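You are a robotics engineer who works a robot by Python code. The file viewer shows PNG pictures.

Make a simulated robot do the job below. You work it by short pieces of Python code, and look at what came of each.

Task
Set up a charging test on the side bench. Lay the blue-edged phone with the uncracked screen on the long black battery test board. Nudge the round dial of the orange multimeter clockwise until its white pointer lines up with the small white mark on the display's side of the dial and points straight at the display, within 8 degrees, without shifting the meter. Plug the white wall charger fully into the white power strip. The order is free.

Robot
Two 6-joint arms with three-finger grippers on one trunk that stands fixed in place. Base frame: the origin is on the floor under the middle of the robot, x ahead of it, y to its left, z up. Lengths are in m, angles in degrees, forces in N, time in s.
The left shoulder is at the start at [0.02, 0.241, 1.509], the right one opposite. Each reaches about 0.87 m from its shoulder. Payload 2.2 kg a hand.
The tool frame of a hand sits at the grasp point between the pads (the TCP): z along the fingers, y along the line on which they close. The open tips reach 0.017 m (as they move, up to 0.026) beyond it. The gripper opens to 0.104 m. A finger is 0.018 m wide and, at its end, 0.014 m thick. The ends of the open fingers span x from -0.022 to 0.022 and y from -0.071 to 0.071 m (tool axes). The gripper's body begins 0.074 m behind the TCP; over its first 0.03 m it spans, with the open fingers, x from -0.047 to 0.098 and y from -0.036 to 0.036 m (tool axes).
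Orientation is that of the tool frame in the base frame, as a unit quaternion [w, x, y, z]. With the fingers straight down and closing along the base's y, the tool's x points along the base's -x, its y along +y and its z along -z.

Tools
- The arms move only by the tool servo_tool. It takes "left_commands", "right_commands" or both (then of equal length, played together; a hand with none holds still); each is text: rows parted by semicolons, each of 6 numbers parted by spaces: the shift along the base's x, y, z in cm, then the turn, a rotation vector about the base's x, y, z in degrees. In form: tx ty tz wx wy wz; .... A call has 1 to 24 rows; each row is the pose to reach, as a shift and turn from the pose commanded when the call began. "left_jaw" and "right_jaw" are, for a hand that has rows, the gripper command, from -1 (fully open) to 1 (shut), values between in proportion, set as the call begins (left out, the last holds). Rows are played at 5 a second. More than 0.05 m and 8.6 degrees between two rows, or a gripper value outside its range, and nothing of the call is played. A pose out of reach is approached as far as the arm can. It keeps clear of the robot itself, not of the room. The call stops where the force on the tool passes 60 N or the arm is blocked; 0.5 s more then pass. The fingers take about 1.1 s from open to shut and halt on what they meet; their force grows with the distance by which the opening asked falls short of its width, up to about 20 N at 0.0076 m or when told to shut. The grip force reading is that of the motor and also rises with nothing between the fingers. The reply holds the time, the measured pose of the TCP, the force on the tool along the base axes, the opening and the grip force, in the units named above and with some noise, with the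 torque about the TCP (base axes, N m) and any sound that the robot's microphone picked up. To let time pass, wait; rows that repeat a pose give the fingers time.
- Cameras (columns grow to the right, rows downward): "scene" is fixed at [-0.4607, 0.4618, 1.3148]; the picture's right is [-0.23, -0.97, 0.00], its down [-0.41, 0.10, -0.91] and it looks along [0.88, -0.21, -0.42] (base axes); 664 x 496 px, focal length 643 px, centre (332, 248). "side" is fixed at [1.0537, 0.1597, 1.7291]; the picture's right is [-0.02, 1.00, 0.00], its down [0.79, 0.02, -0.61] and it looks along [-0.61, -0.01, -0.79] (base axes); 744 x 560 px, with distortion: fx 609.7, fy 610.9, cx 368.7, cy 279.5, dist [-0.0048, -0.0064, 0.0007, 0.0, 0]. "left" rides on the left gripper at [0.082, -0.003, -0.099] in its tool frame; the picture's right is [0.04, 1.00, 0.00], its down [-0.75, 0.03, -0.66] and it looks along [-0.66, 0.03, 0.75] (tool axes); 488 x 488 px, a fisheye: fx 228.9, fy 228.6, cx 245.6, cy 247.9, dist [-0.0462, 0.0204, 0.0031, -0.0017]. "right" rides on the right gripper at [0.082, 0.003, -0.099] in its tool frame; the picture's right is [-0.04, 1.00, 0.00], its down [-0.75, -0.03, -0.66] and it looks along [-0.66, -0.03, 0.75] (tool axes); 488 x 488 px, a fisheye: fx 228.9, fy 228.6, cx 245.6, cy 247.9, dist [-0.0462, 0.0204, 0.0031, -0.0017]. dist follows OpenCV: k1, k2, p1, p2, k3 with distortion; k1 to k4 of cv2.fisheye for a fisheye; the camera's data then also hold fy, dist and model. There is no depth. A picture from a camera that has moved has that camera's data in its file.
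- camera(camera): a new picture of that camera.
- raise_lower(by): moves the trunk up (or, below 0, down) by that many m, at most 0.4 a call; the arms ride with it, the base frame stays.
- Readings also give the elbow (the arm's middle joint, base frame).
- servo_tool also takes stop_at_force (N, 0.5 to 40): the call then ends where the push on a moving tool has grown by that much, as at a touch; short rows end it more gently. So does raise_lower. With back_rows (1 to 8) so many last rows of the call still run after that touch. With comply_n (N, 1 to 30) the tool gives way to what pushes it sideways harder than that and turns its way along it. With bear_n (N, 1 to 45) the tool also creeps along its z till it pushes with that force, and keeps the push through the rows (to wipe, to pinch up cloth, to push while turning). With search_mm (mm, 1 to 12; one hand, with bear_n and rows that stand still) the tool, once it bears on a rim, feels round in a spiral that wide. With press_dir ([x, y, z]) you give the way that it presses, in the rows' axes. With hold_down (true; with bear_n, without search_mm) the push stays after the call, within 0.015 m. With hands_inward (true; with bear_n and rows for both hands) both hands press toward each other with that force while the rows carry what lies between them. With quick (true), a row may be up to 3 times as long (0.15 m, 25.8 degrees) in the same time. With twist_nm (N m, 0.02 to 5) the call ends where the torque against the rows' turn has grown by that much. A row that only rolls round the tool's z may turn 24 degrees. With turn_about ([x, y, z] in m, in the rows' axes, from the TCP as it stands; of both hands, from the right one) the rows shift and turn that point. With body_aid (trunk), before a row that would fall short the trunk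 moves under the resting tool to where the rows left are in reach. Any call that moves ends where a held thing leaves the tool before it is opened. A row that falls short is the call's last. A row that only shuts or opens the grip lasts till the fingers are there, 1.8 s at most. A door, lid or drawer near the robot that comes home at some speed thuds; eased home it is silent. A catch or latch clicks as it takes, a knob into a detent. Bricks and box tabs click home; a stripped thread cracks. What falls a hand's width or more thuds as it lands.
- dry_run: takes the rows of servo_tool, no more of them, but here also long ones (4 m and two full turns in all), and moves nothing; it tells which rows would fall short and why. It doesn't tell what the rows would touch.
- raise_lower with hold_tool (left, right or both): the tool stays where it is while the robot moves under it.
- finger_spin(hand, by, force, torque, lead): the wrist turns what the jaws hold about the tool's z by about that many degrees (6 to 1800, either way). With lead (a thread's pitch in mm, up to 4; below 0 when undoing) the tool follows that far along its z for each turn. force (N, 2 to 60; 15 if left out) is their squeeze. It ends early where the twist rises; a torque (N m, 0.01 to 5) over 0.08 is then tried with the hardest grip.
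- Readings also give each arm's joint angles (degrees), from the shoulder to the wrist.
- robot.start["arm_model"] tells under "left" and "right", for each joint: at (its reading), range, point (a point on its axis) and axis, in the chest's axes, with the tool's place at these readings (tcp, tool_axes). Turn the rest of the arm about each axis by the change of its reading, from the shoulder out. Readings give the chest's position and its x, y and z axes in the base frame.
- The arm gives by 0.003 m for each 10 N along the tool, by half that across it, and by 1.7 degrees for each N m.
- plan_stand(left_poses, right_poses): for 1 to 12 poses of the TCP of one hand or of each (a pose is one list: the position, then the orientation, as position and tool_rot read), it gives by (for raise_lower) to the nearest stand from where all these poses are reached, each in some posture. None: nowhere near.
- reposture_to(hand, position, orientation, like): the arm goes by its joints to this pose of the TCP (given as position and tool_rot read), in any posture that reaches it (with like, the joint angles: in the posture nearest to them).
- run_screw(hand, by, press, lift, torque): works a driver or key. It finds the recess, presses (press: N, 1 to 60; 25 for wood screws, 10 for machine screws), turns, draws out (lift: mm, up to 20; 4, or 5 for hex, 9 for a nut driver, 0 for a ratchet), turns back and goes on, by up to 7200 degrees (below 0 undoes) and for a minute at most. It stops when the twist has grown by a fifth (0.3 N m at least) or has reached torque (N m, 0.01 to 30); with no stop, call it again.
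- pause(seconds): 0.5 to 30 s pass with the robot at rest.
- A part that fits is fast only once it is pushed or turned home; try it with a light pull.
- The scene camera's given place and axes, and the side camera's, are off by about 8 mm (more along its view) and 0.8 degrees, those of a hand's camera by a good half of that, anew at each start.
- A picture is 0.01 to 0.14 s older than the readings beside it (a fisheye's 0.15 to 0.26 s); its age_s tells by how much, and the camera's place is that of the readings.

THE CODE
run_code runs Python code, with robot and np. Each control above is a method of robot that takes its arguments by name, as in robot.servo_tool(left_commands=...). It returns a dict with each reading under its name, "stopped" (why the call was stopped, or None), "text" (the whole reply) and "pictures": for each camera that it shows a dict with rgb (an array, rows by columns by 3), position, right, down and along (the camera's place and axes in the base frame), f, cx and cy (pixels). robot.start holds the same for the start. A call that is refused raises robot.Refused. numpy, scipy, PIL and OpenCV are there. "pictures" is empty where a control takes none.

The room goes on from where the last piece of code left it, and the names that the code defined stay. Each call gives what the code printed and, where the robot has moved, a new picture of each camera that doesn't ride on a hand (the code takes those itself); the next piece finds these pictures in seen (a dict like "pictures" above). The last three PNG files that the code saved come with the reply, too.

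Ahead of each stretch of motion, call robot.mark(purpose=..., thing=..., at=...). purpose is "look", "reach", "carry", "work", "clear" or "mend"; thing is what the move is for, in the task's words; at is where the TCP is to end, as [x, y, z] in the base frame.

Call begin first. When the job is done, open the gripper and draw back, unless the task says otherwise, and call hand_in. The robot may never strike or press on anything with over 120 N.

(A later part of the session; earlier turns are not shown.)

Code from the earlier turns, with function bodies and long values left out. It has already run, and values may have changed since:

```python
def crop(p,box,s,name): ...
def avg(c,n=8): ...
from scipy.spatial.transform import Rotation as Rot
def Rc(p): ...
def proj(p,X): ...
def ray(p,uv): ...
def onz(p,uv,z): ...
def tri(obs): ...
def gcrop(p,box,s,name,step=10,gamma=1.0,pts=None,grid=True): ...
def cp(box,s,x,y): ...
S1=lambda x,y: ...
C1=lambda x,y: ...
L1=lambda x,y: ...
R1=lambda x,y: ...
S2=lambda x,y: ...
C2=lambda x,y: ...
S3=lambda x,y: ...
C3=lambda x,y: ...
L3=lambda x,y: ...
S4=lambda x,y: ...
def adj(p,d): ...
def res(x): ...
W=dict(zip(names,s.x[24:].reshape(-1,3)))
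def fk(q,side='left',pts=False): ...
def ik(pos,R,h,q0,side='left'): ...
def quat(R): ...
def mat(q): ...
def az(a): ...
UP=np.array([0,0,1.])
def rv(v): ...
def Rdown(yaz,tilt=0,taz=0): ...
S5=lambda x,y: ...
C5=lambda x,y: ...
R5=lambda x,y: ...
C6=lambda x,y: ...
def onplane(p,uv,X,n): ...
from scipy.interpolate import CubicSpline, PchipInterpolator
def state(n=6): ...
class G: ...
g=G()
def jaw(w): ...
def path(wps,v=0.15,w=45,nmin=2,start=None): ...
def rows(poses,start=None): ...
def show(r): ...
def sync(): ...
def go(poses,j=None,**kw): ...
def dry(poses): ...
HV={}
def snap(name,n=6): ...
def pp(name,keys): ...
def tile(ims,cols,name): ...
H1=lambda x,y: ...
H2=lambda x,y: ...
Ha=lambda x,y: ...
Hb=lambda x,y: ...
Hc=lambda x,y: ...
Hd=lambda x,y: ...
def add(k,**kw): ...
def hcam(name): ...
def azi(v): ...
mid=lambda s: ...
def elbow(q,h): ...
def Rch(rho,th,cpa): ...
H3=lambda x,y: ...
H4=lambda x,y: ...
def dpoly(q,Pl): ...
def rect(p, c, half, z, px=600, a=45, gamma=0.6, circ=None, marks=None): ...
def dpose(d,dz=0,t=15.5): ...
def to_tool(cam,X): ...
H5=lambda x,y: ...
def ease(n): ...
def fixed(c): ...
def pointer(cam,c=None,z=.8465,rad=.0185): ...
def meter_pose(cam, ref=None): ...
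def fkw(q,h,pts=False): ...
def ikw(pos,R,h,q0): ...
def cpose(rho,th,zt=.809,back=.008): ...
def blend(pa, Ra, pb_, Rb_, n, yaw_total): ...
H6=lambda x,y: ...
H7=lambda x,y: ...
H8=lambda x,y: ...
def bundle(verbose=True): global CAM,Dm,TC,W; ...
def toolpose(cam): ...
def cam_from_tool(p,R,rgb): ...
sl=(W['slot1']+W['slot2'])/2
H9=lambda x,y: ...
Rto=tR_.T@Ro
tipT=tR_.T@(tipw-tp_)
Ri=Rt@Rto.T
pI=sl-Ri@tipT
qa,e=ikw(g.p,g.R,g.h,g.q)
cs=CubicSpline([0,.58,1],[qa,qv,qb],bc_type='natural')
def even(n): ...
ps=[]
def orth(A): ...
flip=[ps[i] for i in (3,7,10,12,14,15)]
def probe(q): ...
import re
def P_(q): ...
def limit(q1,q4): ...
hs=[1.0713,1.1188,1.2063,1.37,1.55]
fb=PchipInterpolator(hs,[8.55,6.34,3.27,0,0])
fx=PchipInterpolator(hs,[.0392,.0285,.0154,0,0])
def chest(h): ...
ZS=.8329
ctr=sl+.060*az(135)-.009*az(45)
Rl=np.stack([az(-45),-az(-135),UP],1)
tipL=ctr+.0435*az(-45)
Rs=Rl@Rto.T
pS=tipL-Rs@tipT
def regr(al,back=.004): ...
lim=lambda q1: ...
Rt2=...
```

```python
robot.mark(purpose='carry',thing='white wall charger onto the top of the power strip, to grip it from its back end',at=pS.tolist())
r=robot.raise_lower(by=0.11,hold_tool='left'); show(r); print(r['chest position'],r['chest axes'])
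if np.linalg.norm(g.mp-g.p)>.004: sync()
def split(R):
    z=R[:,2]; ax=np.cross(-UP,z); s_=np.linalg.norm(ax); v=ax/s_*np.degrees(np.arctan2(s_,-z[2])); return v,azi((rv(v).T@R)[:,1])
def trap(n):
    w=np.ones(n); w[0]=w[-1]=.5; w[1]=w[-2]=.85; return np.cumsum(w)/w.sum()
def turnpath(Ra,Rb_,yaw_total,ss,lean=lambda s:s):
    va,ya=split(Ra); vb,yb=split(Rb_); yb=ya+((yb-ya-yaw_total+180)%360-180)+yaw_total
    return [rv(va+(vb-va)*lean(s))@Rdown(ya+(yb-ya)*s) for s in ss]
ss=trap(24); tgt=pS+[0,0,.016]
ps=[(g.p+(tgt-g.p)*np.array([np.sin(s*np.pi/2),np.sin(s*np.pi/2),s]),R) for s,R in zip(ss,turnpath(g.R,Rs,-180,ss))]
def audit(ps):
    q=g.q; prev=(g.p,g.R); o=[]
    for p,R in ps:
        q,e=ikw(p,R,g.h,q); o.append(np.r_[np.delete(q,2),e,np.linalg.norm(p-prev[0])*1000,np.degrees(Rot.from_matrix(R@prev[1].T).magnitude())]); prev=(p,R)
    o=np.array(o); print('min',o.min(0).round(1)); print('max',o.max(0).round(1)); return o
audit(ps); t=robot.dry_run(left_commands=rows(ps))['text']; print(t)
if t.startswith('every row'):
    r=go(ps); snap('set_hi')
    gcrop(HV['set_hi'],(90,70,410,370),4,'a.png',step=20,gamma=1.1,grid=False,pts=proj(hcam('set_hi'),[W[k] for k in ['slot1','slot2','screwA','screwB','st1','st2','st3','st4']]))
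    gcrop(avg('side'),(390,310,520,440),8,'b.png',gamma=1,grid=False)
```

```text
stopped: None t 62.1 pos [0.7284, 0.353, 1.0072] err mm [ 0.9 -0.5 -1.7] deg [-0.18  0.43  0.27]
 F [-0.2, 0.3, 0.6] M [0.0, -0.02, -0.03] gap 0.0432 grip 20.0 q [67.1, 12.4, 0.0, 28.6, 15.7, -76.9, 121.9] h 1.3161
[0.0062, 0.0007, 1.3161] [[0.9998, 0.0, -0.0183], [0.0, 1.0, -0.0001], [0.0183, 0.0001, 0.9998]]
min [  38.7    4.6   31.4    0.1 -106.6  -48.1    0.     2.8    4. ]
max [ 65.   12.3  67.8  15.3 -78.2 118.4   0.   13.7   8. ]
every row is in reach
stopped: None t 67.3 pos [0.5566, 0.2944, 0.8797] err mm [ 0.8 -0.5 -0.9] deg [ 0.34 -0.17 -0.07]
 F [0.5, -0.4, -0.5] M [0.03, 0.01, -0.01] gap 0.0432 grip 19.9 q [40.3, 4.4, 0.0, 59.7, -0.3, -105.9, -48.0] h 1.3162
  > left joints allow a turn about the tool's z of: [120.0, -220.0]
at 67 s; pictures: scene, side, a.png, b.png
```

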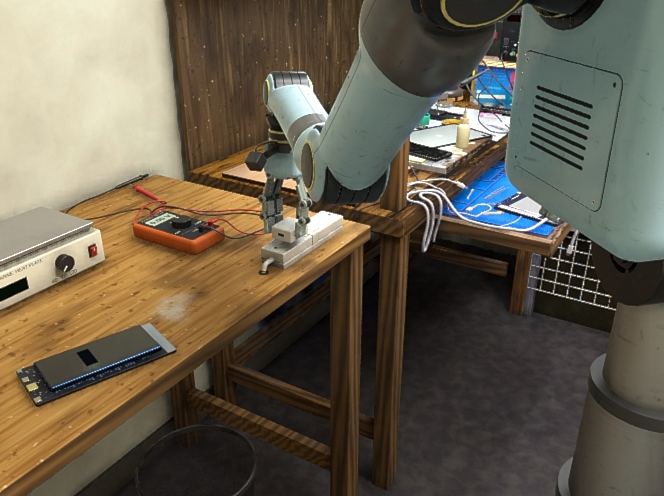

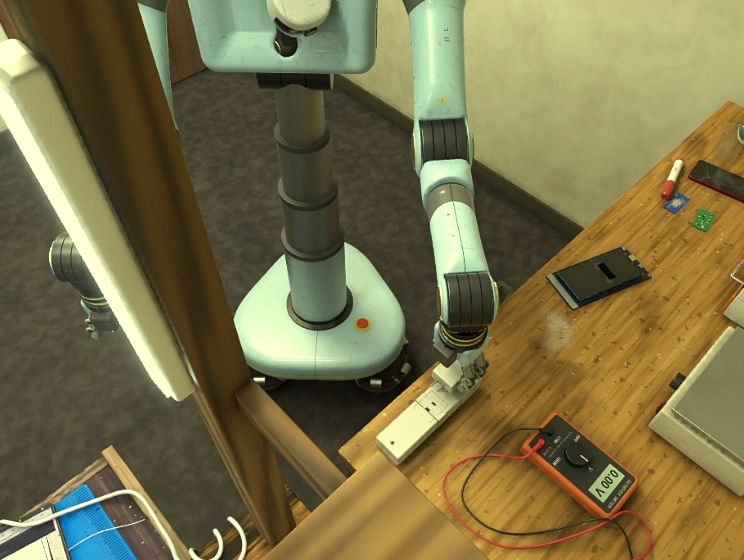

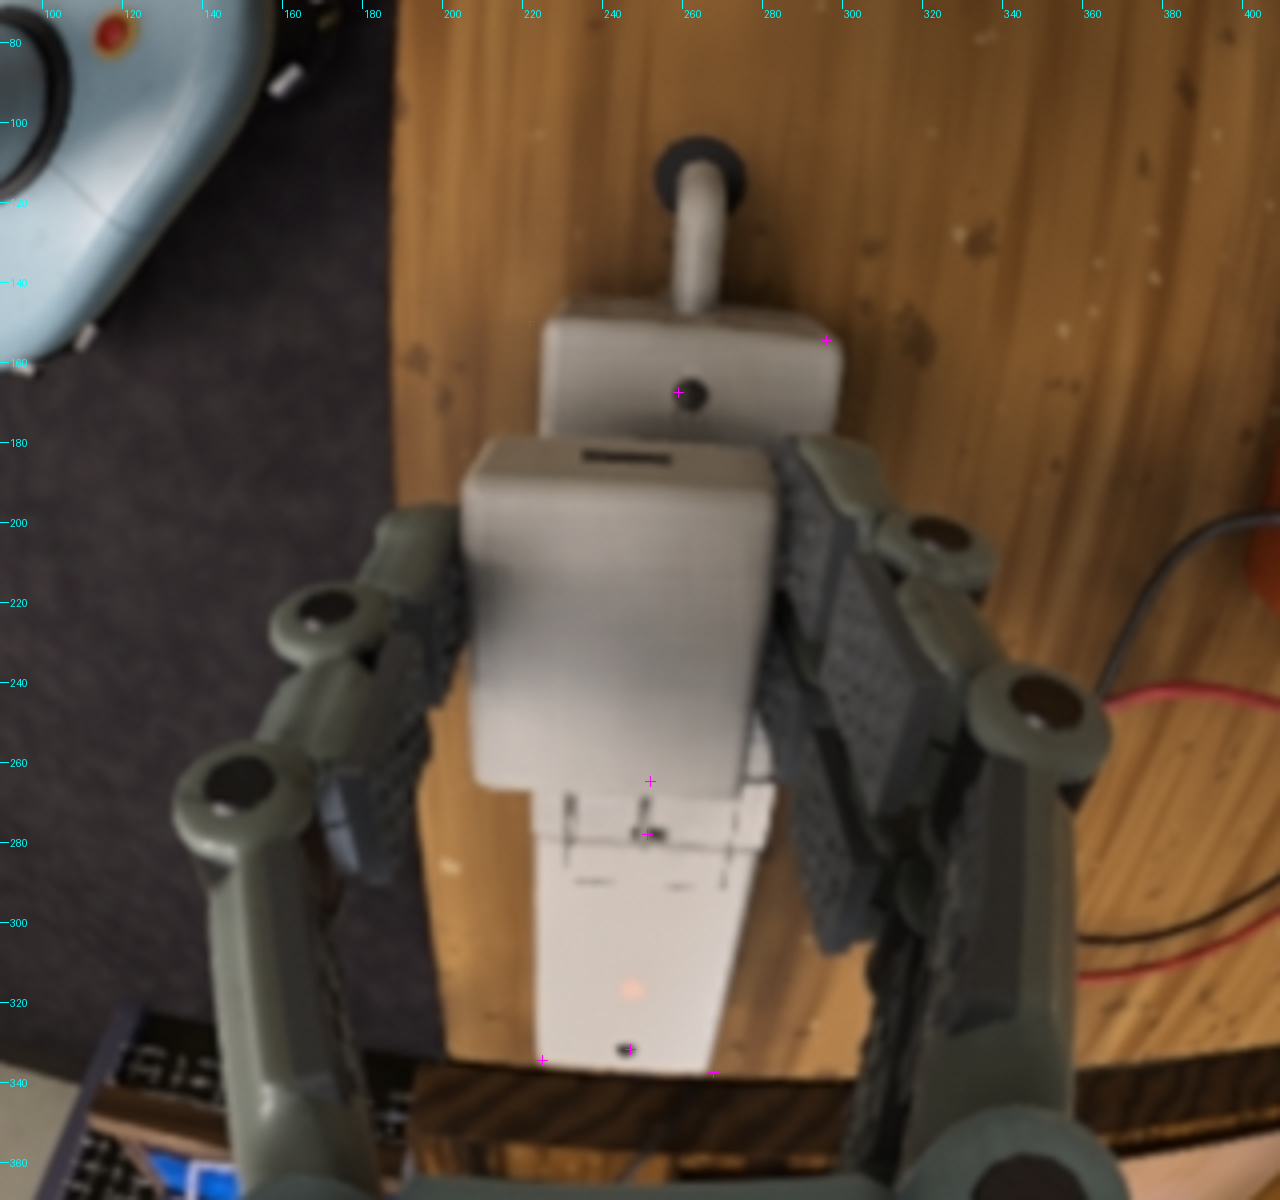

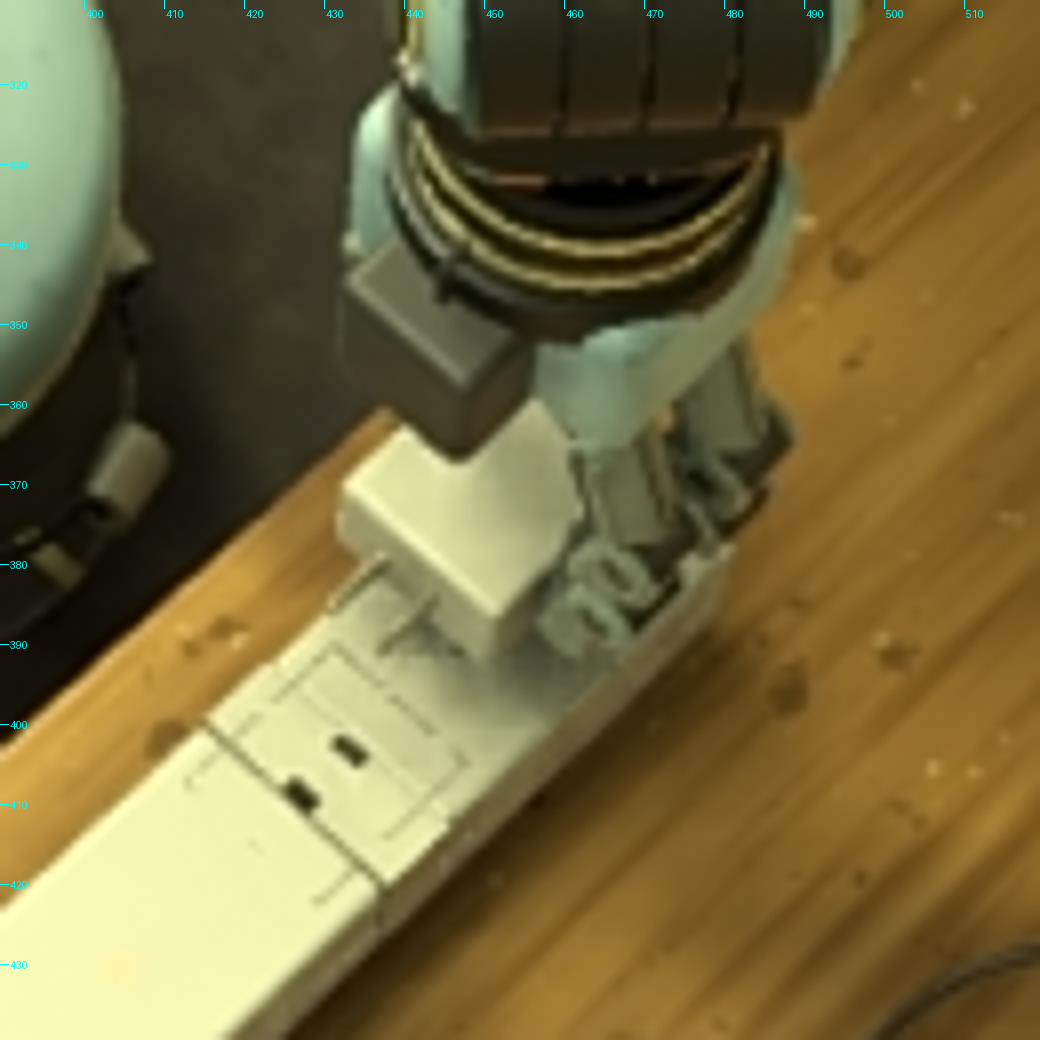

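```python
pS2=pS+.0005*az(45)
r=go([(pS2+[0,0,dz],Rs) for dz in [.011,.007,.004,.002,.0005,-.001,-.002,-.003]],stop_at_force=2.5)
print(pS2)
snap('set_at')
gcrop(HV['set_at'],(90,70,410,370),4,'a.png',step=20,gamma=1.1,grid=False,pts=proj(hcam('set_at'),[W[k] for k in ['slot1','slot2','screwA','screwB','st1','st2','st3','st4']]))
if r['stopped'] and abs(g.mp[2]-pS2[2])<.0035:
    p0=np.array([pS2[0],pS2[1],g.mp[2]]); g.p=p0.copy(); g.R=Rs
    robot.mark(purpose='clear',thing='white wall charger',at=(p0+[0,0,.04]).tolist())
    r=go([(p0+[0,0,dz],Rs) for dz in [0,0,.0005,.005,.02,.04]],jaw(.058))
    snap('set_up')
gcrop(avg('side'),(390,310,520,440),8,'b.png',gamma=1,grid=False)
gcrop(avg('scene'),(240,170,360,285),9,'c.png',gamma=1,grid=False)
```

```text
stopped: stopped in row 7 (left hand): the force on the tool changed by as much as was asked; the commanded pose now lies on the row's line, as far along as the tool got t 69.2 pos [0.5563, 0.2942, 0.8658] err mm [ 0.1 -1.1  4.2] deg [ 0.36 -0.17  0.14]
 F [-0.7, -0.6, -0.5] M [-0.02, 0.01, 0.02] gap 0.0432 grip 19.4 q [40.2, 4.3, 0.0, 57.1, -0.4, -103.3, -47.9] h 1.3161
  > left joints allow a turn about the tool's z of: [120.0, -220.0]
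  > stopped in row 7 (left hand): the force on the tool changed by as much as was asked; the commanded pose now lies on the row's line, as far along as the tool got
[0.5562 0.2953 0.8646]
stopped: None t 71.1 pos [0.5564, 0.2929, 0.9064] err mm [ 0.2 -2.4  0.6] deg [ 0.42 -0.32  0.13]
 F [-0.6, -0.7, 0.0] M [0.0, -0.02, 0.02] gap 0.0575 grip 0.1 q [40.6, 4.5, 0.0, 63.6, -0.3, -110.1, -48.0] h 1.3162
  > left joints allow a turn about the tool's z of: [120.0, -220.0]
at 71 s; pictures: scene, side, a.png, b.png, c.png
```

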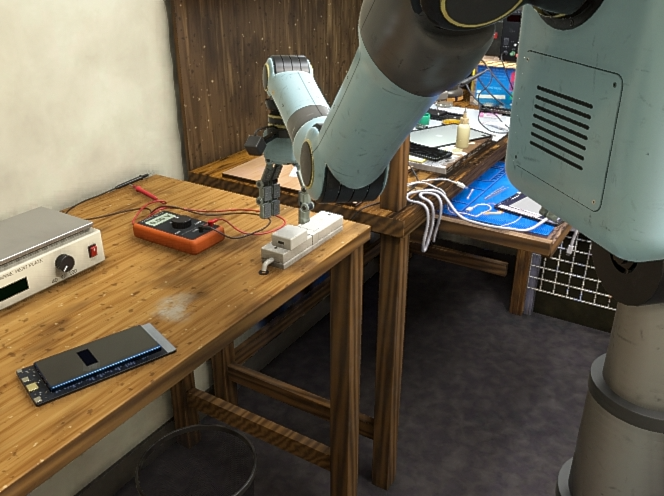

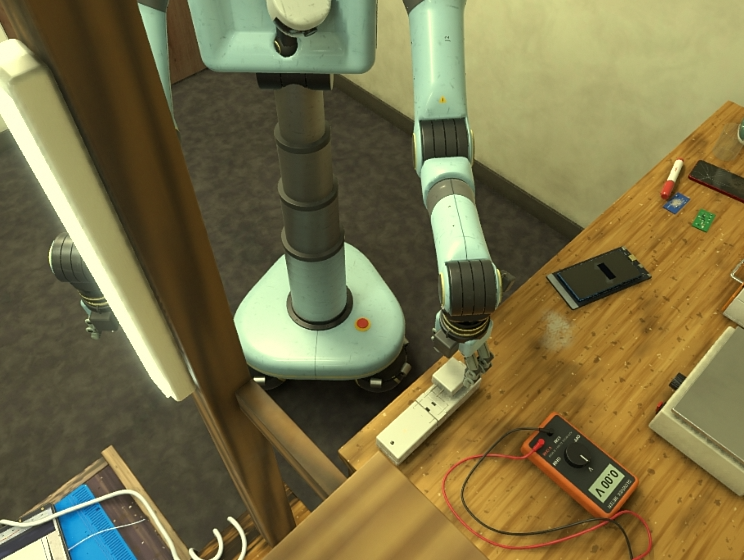

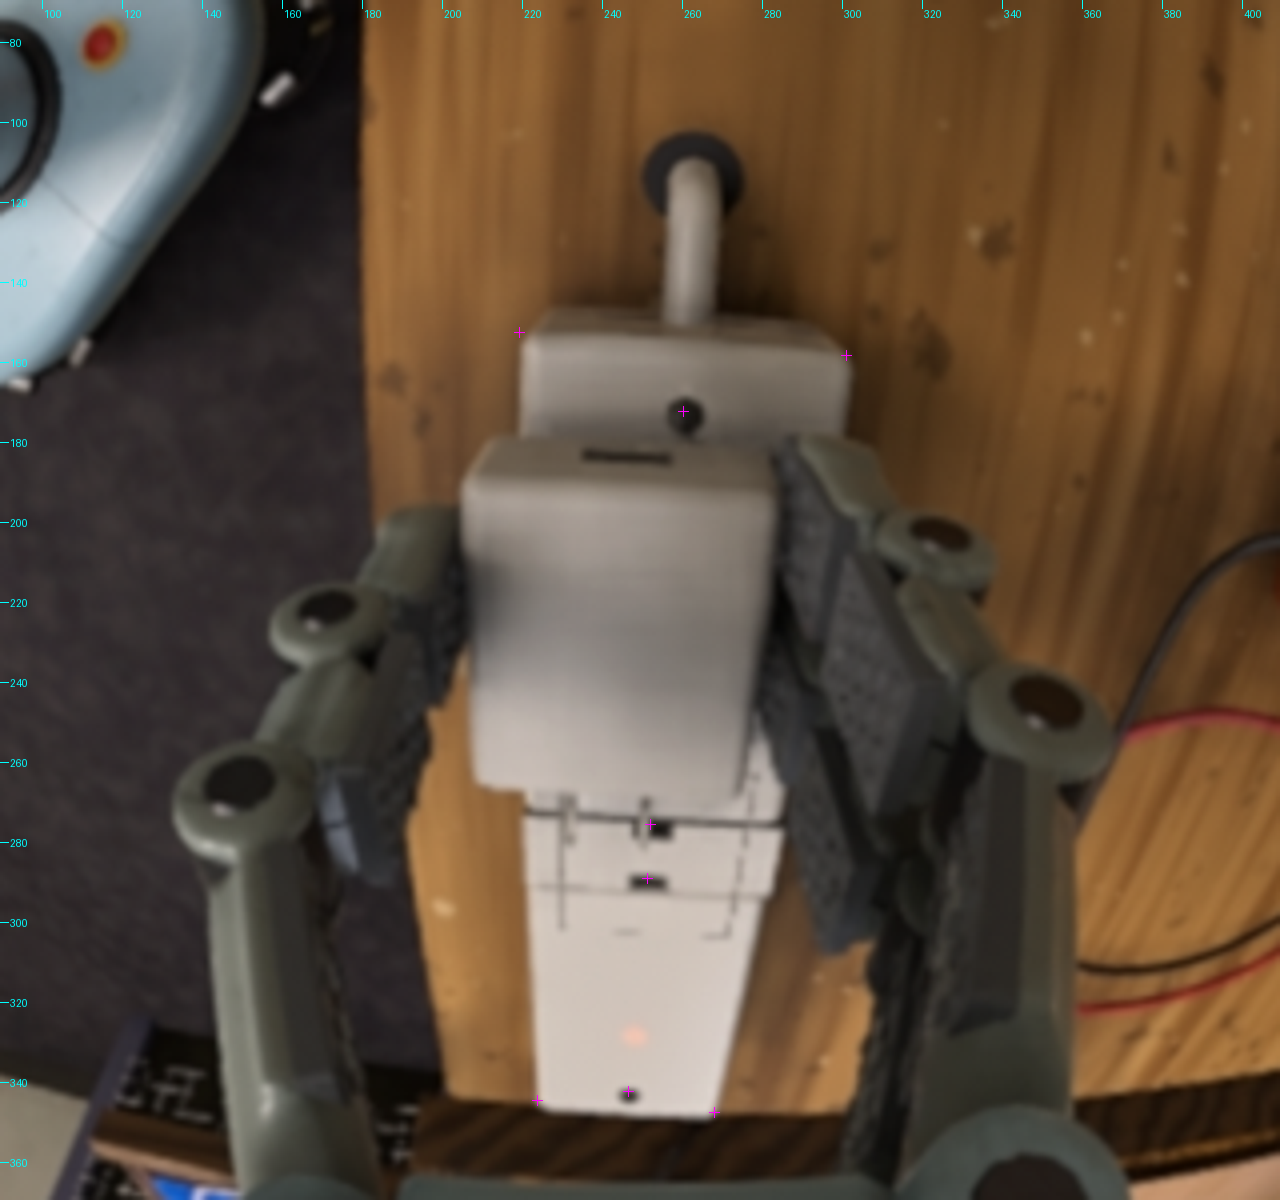

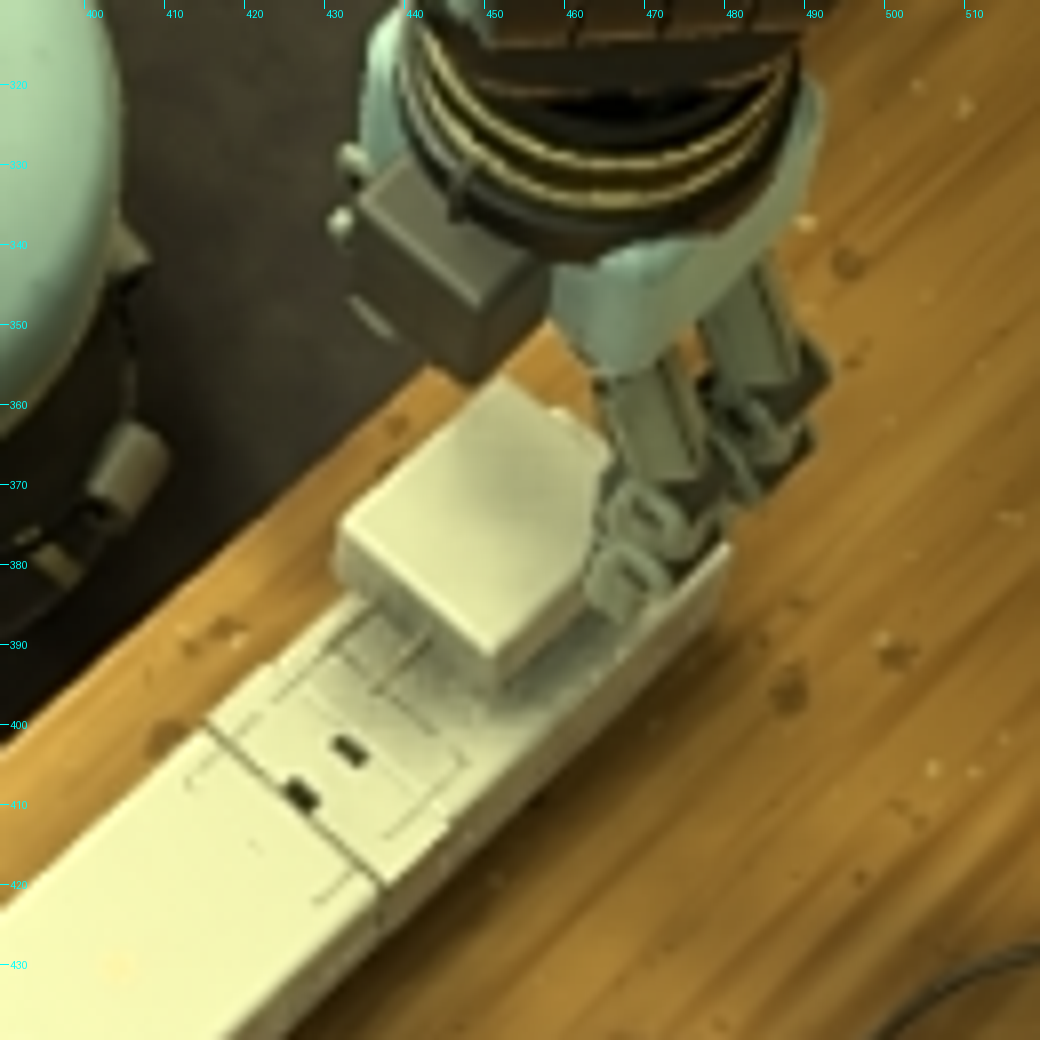

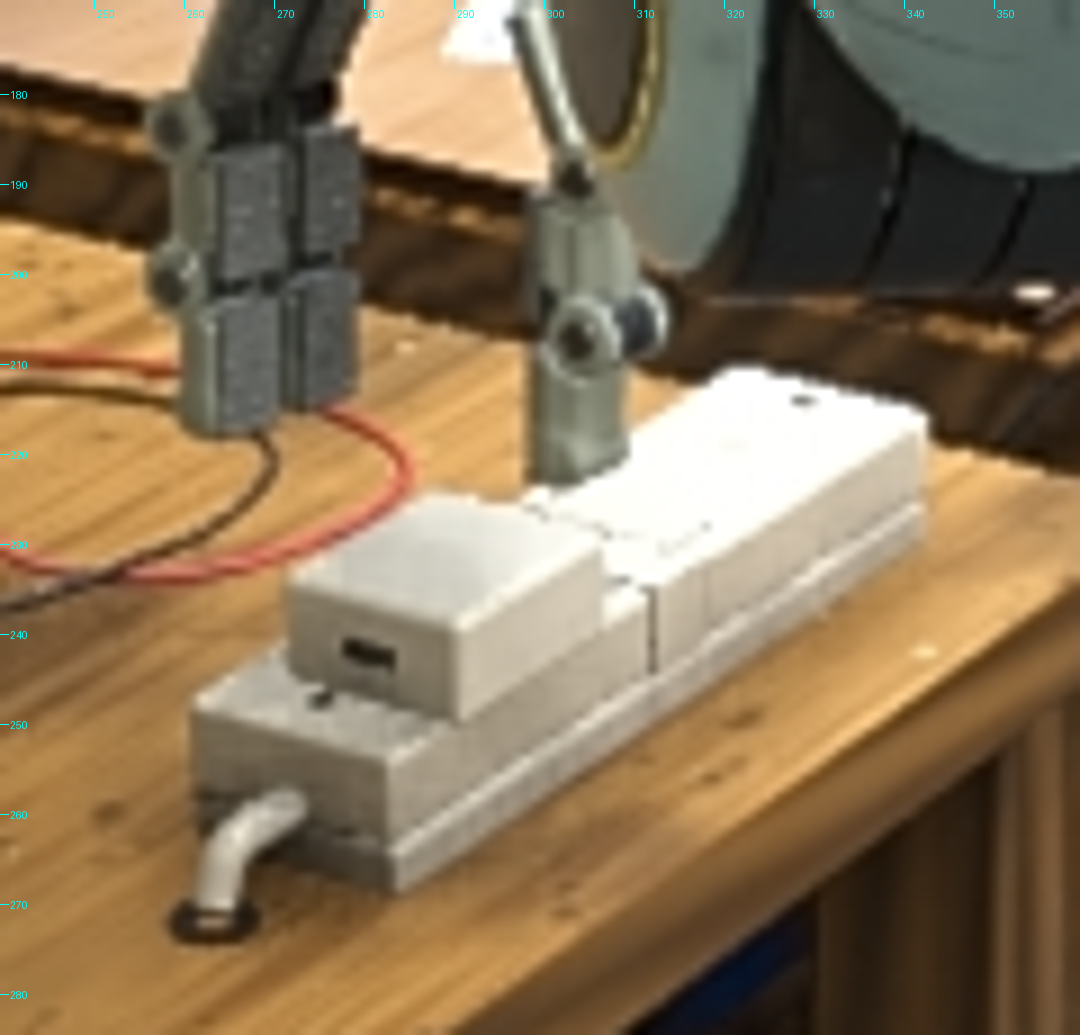

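```python
S6=lambda x,y:cp((390,310),8,x,y); C7=lambda x,y:cp((240,170),9,x,y)
k=[tri([(CAM['side'],S6(*a)),(CAM['scene'],C7(*b))]) for a,b in [((503,373),(457,630)),((337,525),(605,538)),((492,661),(437,490))]]
for X,e in k: print(np.round([(X-sl)@az(135)*1000,(X-sl)@az(45)*1000,(X[2]-ZS)*1000],1),e)
ctr=(k[0][0]+k[2][0])/2; ctr[2]=ZS+.0111; print((ctr-sl)@az(135),(ctr-sl)@az(45)); tipL=ctr+.0435*az(-45)
g.p=g.p+[0,-.0012,0]
AL=67
pG,RG=regr(AL,back=.002); preG=pG+[0,0,.04]+.015*az(135)
ss=trap(27); Rsq=turnpath(g.R,RG,180,ss)
tipa=g.p+g.R[:,2]*.024; tipb=preG+RG[:,2]*.024
turn=[(tipa+(tipb-tipa)*s+[0,0,.008*np.sin(np.pi*s)]-R[:,2]*.024,R) for s,R in zip(ss,Rsq)]
audit(turn)
pts=np.array([[x,y,z] for x in(-.024,.024) for y in(-.048,.048) for z in(.026,-.04)]+[[x,y,-.074] for x in(-.05,.098) for y in(-.036,.036)])
print('lowest',[round(float((p+pts@R.T)[:,2].min()),3) for p,R in turn])
Rto2=RG.T@Rl; tipT2=RG.T@(tipL-pG); Ri2=Rt2@Rto2.T; pI2=sl-Ri2@tipT2
carry=path([(pI2+[0,0,.03],Ri2)],start=(pG+[0,0,.05],RG))
print(len(carry))
dry(turn[2::3]+[(pG,RG),(pG+[0,0,.05],RG)]+carry[2::3]+[(pI2+[0,0,.03],Ri2),(pI2+[0,0,-.03],Ri2),(pI2+[0,-.01,-.0],Ri2)])
```

```text
[ 84.1 -29.9  21.2] [0.0001 0.0001]
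[ 33.2 -29.7  20.9] [0.0002 0.0002]
[32.4 11.8 21.4] [0.0005 0.0005]
0.05826221746179712 -0.009045772354751397
min [   6.4    5.2   63.8    1.6 -109.6  -44.5    0.     1.     3.8]
max [ 40.2  29.8  88.   92.9 -52.4 104.    0.    2.1   7.5]
lowest [0.876, 0.878, 0.88, 0.88, 0.879, 0.878, 0.876, 0.874, 0.872, 0.87, 0.869, 0.867, 0.866, 0.863, 0.86, 0.857, 0.855, 0.853, 0.851, 0.85, 0.85, 0.85, 0.852, 0.854, 0.857, 0.859, 0.861]
19
every row is in reach
at 71 s; pictures: scene, side
```

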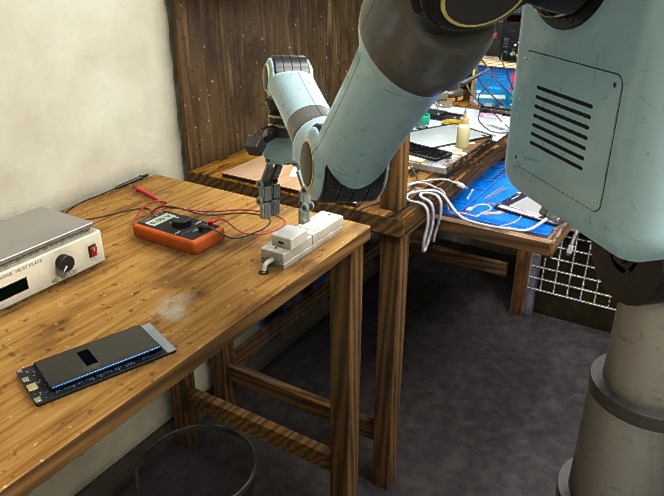

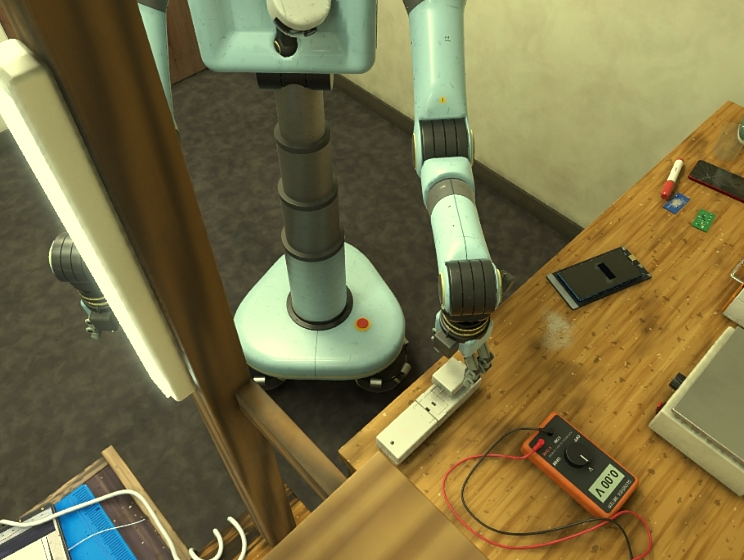

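```python
preG=pG+[0,0,.047]+.018*az(135); tipb=preG+RG[:,2]*.024
ss=trap(24); Rsq=turnpath(g.R,RG,180,ss)
turn=[(tipa+(tipb-tipa)*s+[0,0,.02*np.sin(np.pi*s**1.8)]-R[:,2]*.024,R) for s,R in zip(ss,Rsq)]
o=audit(turn); low=[round(float((p+pts@R.T)[:,2].min()),3) for p,R in turn]; print(low)
t=robot.dry_run(left_commands=rows(turn))['text']; print(t)
if t.startswith('every') and o[:,-1].max()<8.58 and min(low)>.865:
    robot.mark(purpose='reach',thing='white wall charger, from its back end',at=pG.tolist())
    r=go(turn); snap('rg_hi')
    gcrop(HV['rg_hi'],(90,70,410,370),4,'a.png',step=20,gamma=1.1,grid=False,pts=proj(hcam('rg_hi'),[W[k] for k in ['slot1','slot2','screwA','screwB','st1','st2','st3','st4']]+[ctr+a*az(135)+b*az(45)+[0,0,.011] for a in(-.0255,.0255) for b in(-.021,.021)]))
```

```text
min [   5.9    5.2   64.     1.8 -109.5  -44.     0.     1.     4.3]
max [ 40.   31.3  90.4  93.2 -52.2 105.3   0.    5.1   8.5]
[0.876, 0.878, 0.88, 0.879, 0.878, 0.877, 0.876, 0.876, 0.875, 0.875, 0.876, 0.876, 0.875, 0.873, 0.872, 0.87, 0.869, 0.869, 0.868, 0.868, 0.867, 0.868, 0.868, 0.868]
every row is in reach
stopped: None t 76.3 pos [0.5309, 0.3184, 0.8994] err mm [-0.  -0.3 -1.3] deg [-0.14  0.06 -0.4 ]
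 F [0.2, 0.1, -0.5] M [-0.02, 0.01, 0.0] gap 0.0575 grip 0.1 q [6.0, 30.9, 0.0, 80.7, 93.8, -52.5, 104.9] h 1.3162
  > left joints allow a turn about the tool's z of: [270.0, -60.0]
at 76 s; pictures: scene, side, a.png
```

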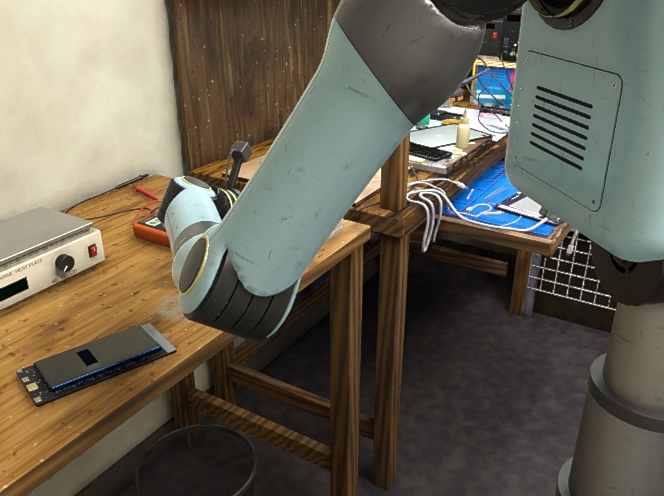

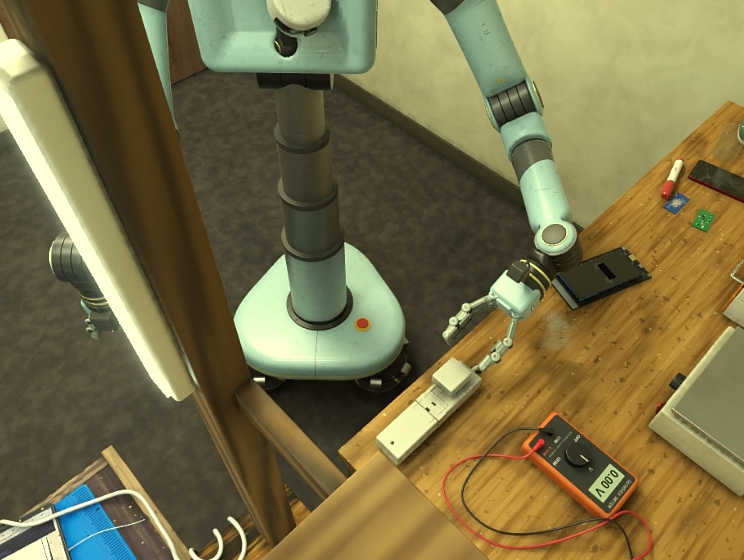

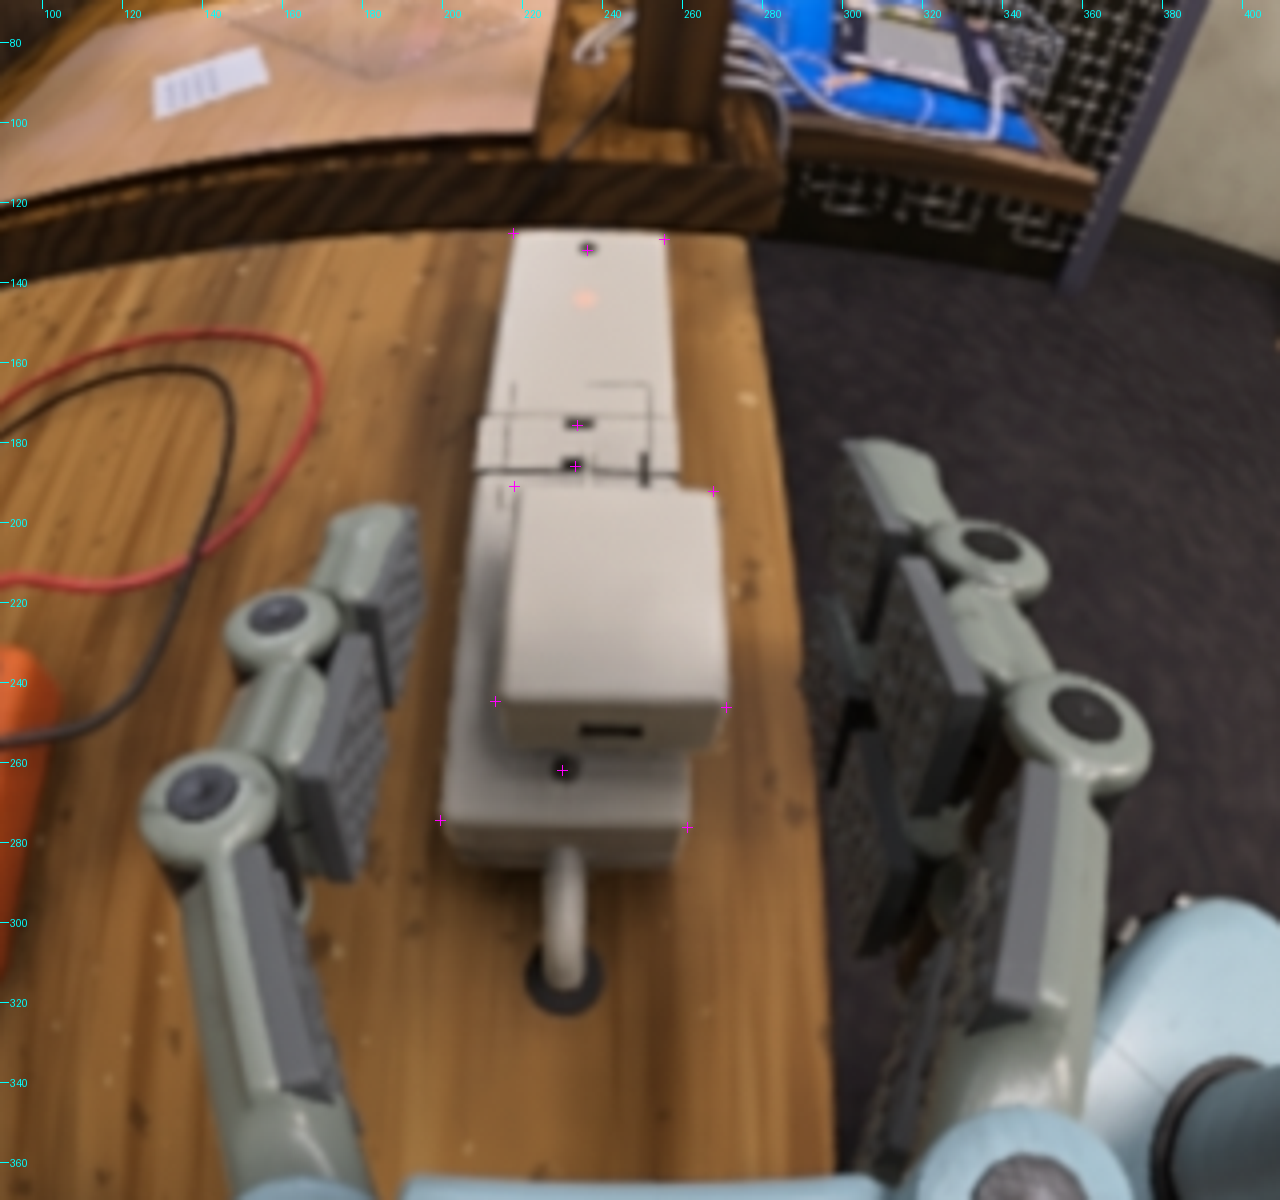

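```python
pG2=pG+[0,0,.001]-.0005*az(45)
ps=path([(pG2+[0,0,.012]+.004*az(135),RG),(pG2,RG)],v=.04)+[(pG2,RG)]
r=go(ps,jaw(.053)); snap('rg_at')
gcrop(HV['rg_at'],(130,110,380,350),5,'a.png',step=20,gamma=1.0,grid=False,pts=proj(hcam('rg_at'),[W[k] for k in ['slot1','slot2','screwA','screwB','st1','st2','st3','st4']]+[ctr+a*az(135)+b*az(45)+[0,0,.011] for a in(-.0255,.0255) for b in(-.021,.021)]))
gcrop(avg('side'),(400,310,520,430),8,'b.png',gamma=1,grid=False)
tp_,tR_=toolpose(hcam('rg_at'))
for p_ in (tp_,g.mp):
    tip=p_+tR_[:,2]*.0235; print((tip-ctr)@az(135),(tip-ctr)@az(45),tip[2]-ctr[2])
```

```text
stopped: None t 78.1 pos [0.5422, 0.3055, 0.8541] err mm [-1.1 -0.1 -0.6] deg [-0.02  0.18 -0.48]
 F [-0.7, 0.6, -0.4] M [-0.01, -0.02, 0.01] gap 0.0525 grip 0.1 q [9.8, 25.3, 0.0, 70.1, 93.6, -53.3, 95.7] h 1.3161
  > left joints allow a turn about the tool's z of: [260.0, -70.0]
0.0016121156909348659 -0.0010170925322335006 -0.0003791943603386194
0.002696286613546431 -0.0015751111360005467 0.0009075493841197435
at 78 s; pictures: scene, side, a.png, b.png
```

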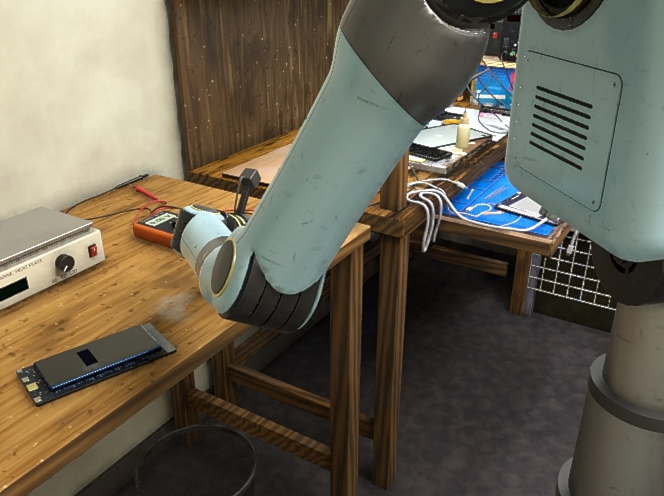

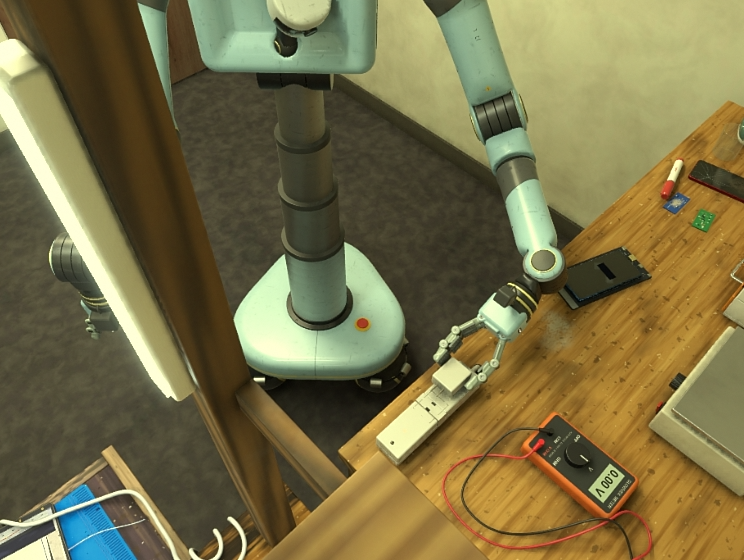

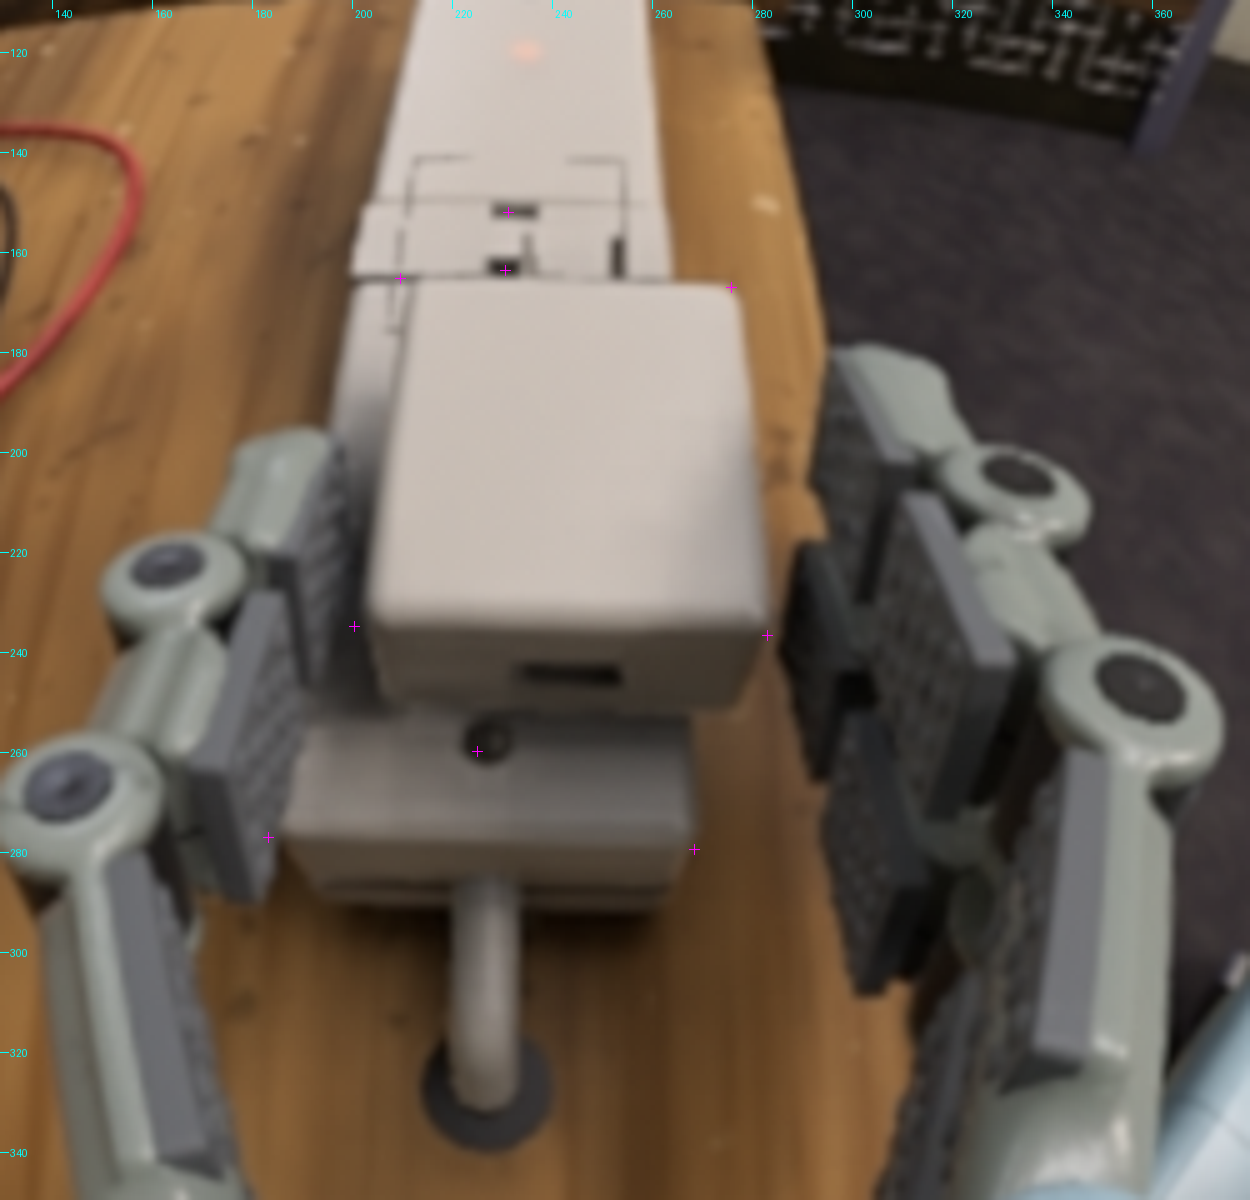

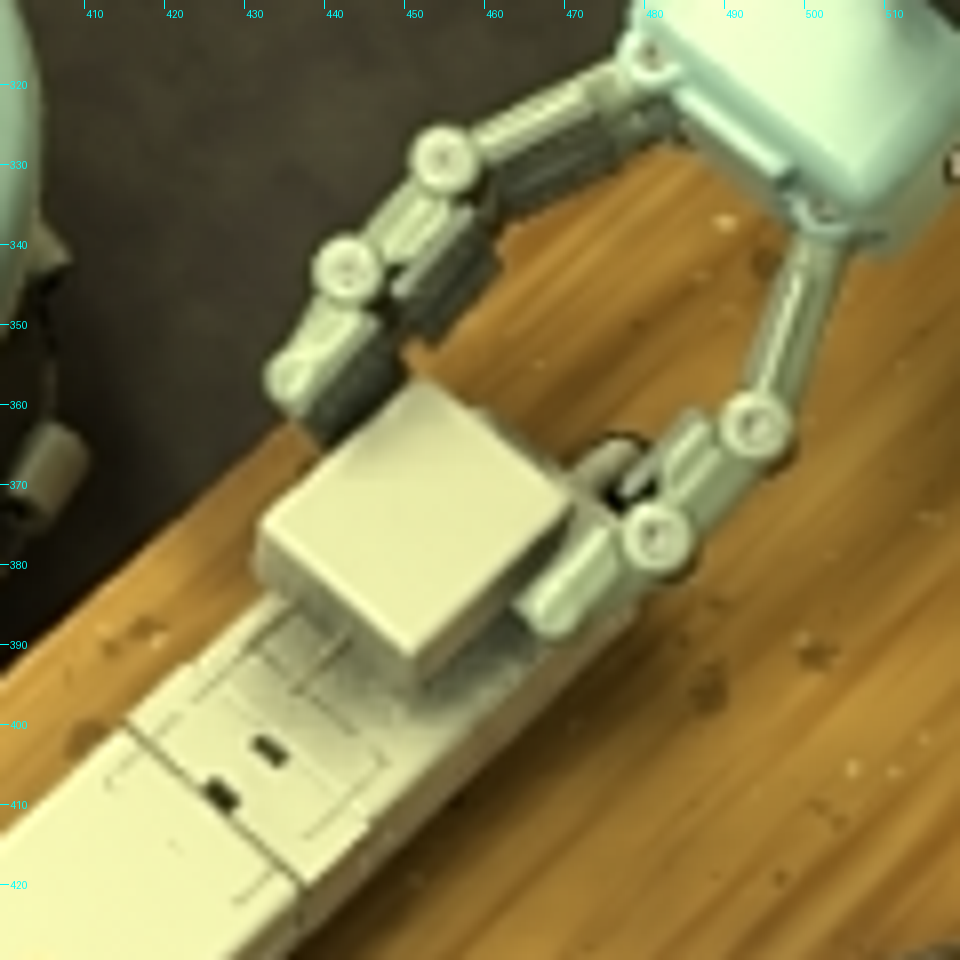

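```python
r=go([(pG2+[0,0,-.0005],RG)]*3,jaw(.026)); snap('rg_grip',10)
gcrop(HV['rg_grip'],(170,130,320,290),7.5,'a.png',step=10,gamma=1.1,grid=False)
gcrop(avg('side'),(400,310,520,430),8,'b.png',gamma=1,grid=False)
gcrop(HV['rg_grip'],(130,70,380,350),4,'c.png',step=20,gamma=1.0,grid=False)
```

```text
stopped: None t 79.3 pos [0.5427, 0.3055, 0.8538] err mm [-0.6 -0.1 -0.4] deg [-0.08  0.2  -0.39]
 F [-0.4, 0.3, 1.9] M [-0.03, 0.0, -0.01] gap 0.0427 grip 19.6 q [9.9, 25.2, 0.0, 69.8, 93.6, -53.4, 95.6] h 1.3162
  > left joints allow a turn about the tool's z of: [260.0, -70.0]
at 79 s; pictures: scene, side, a.png, b.png, c.png
```

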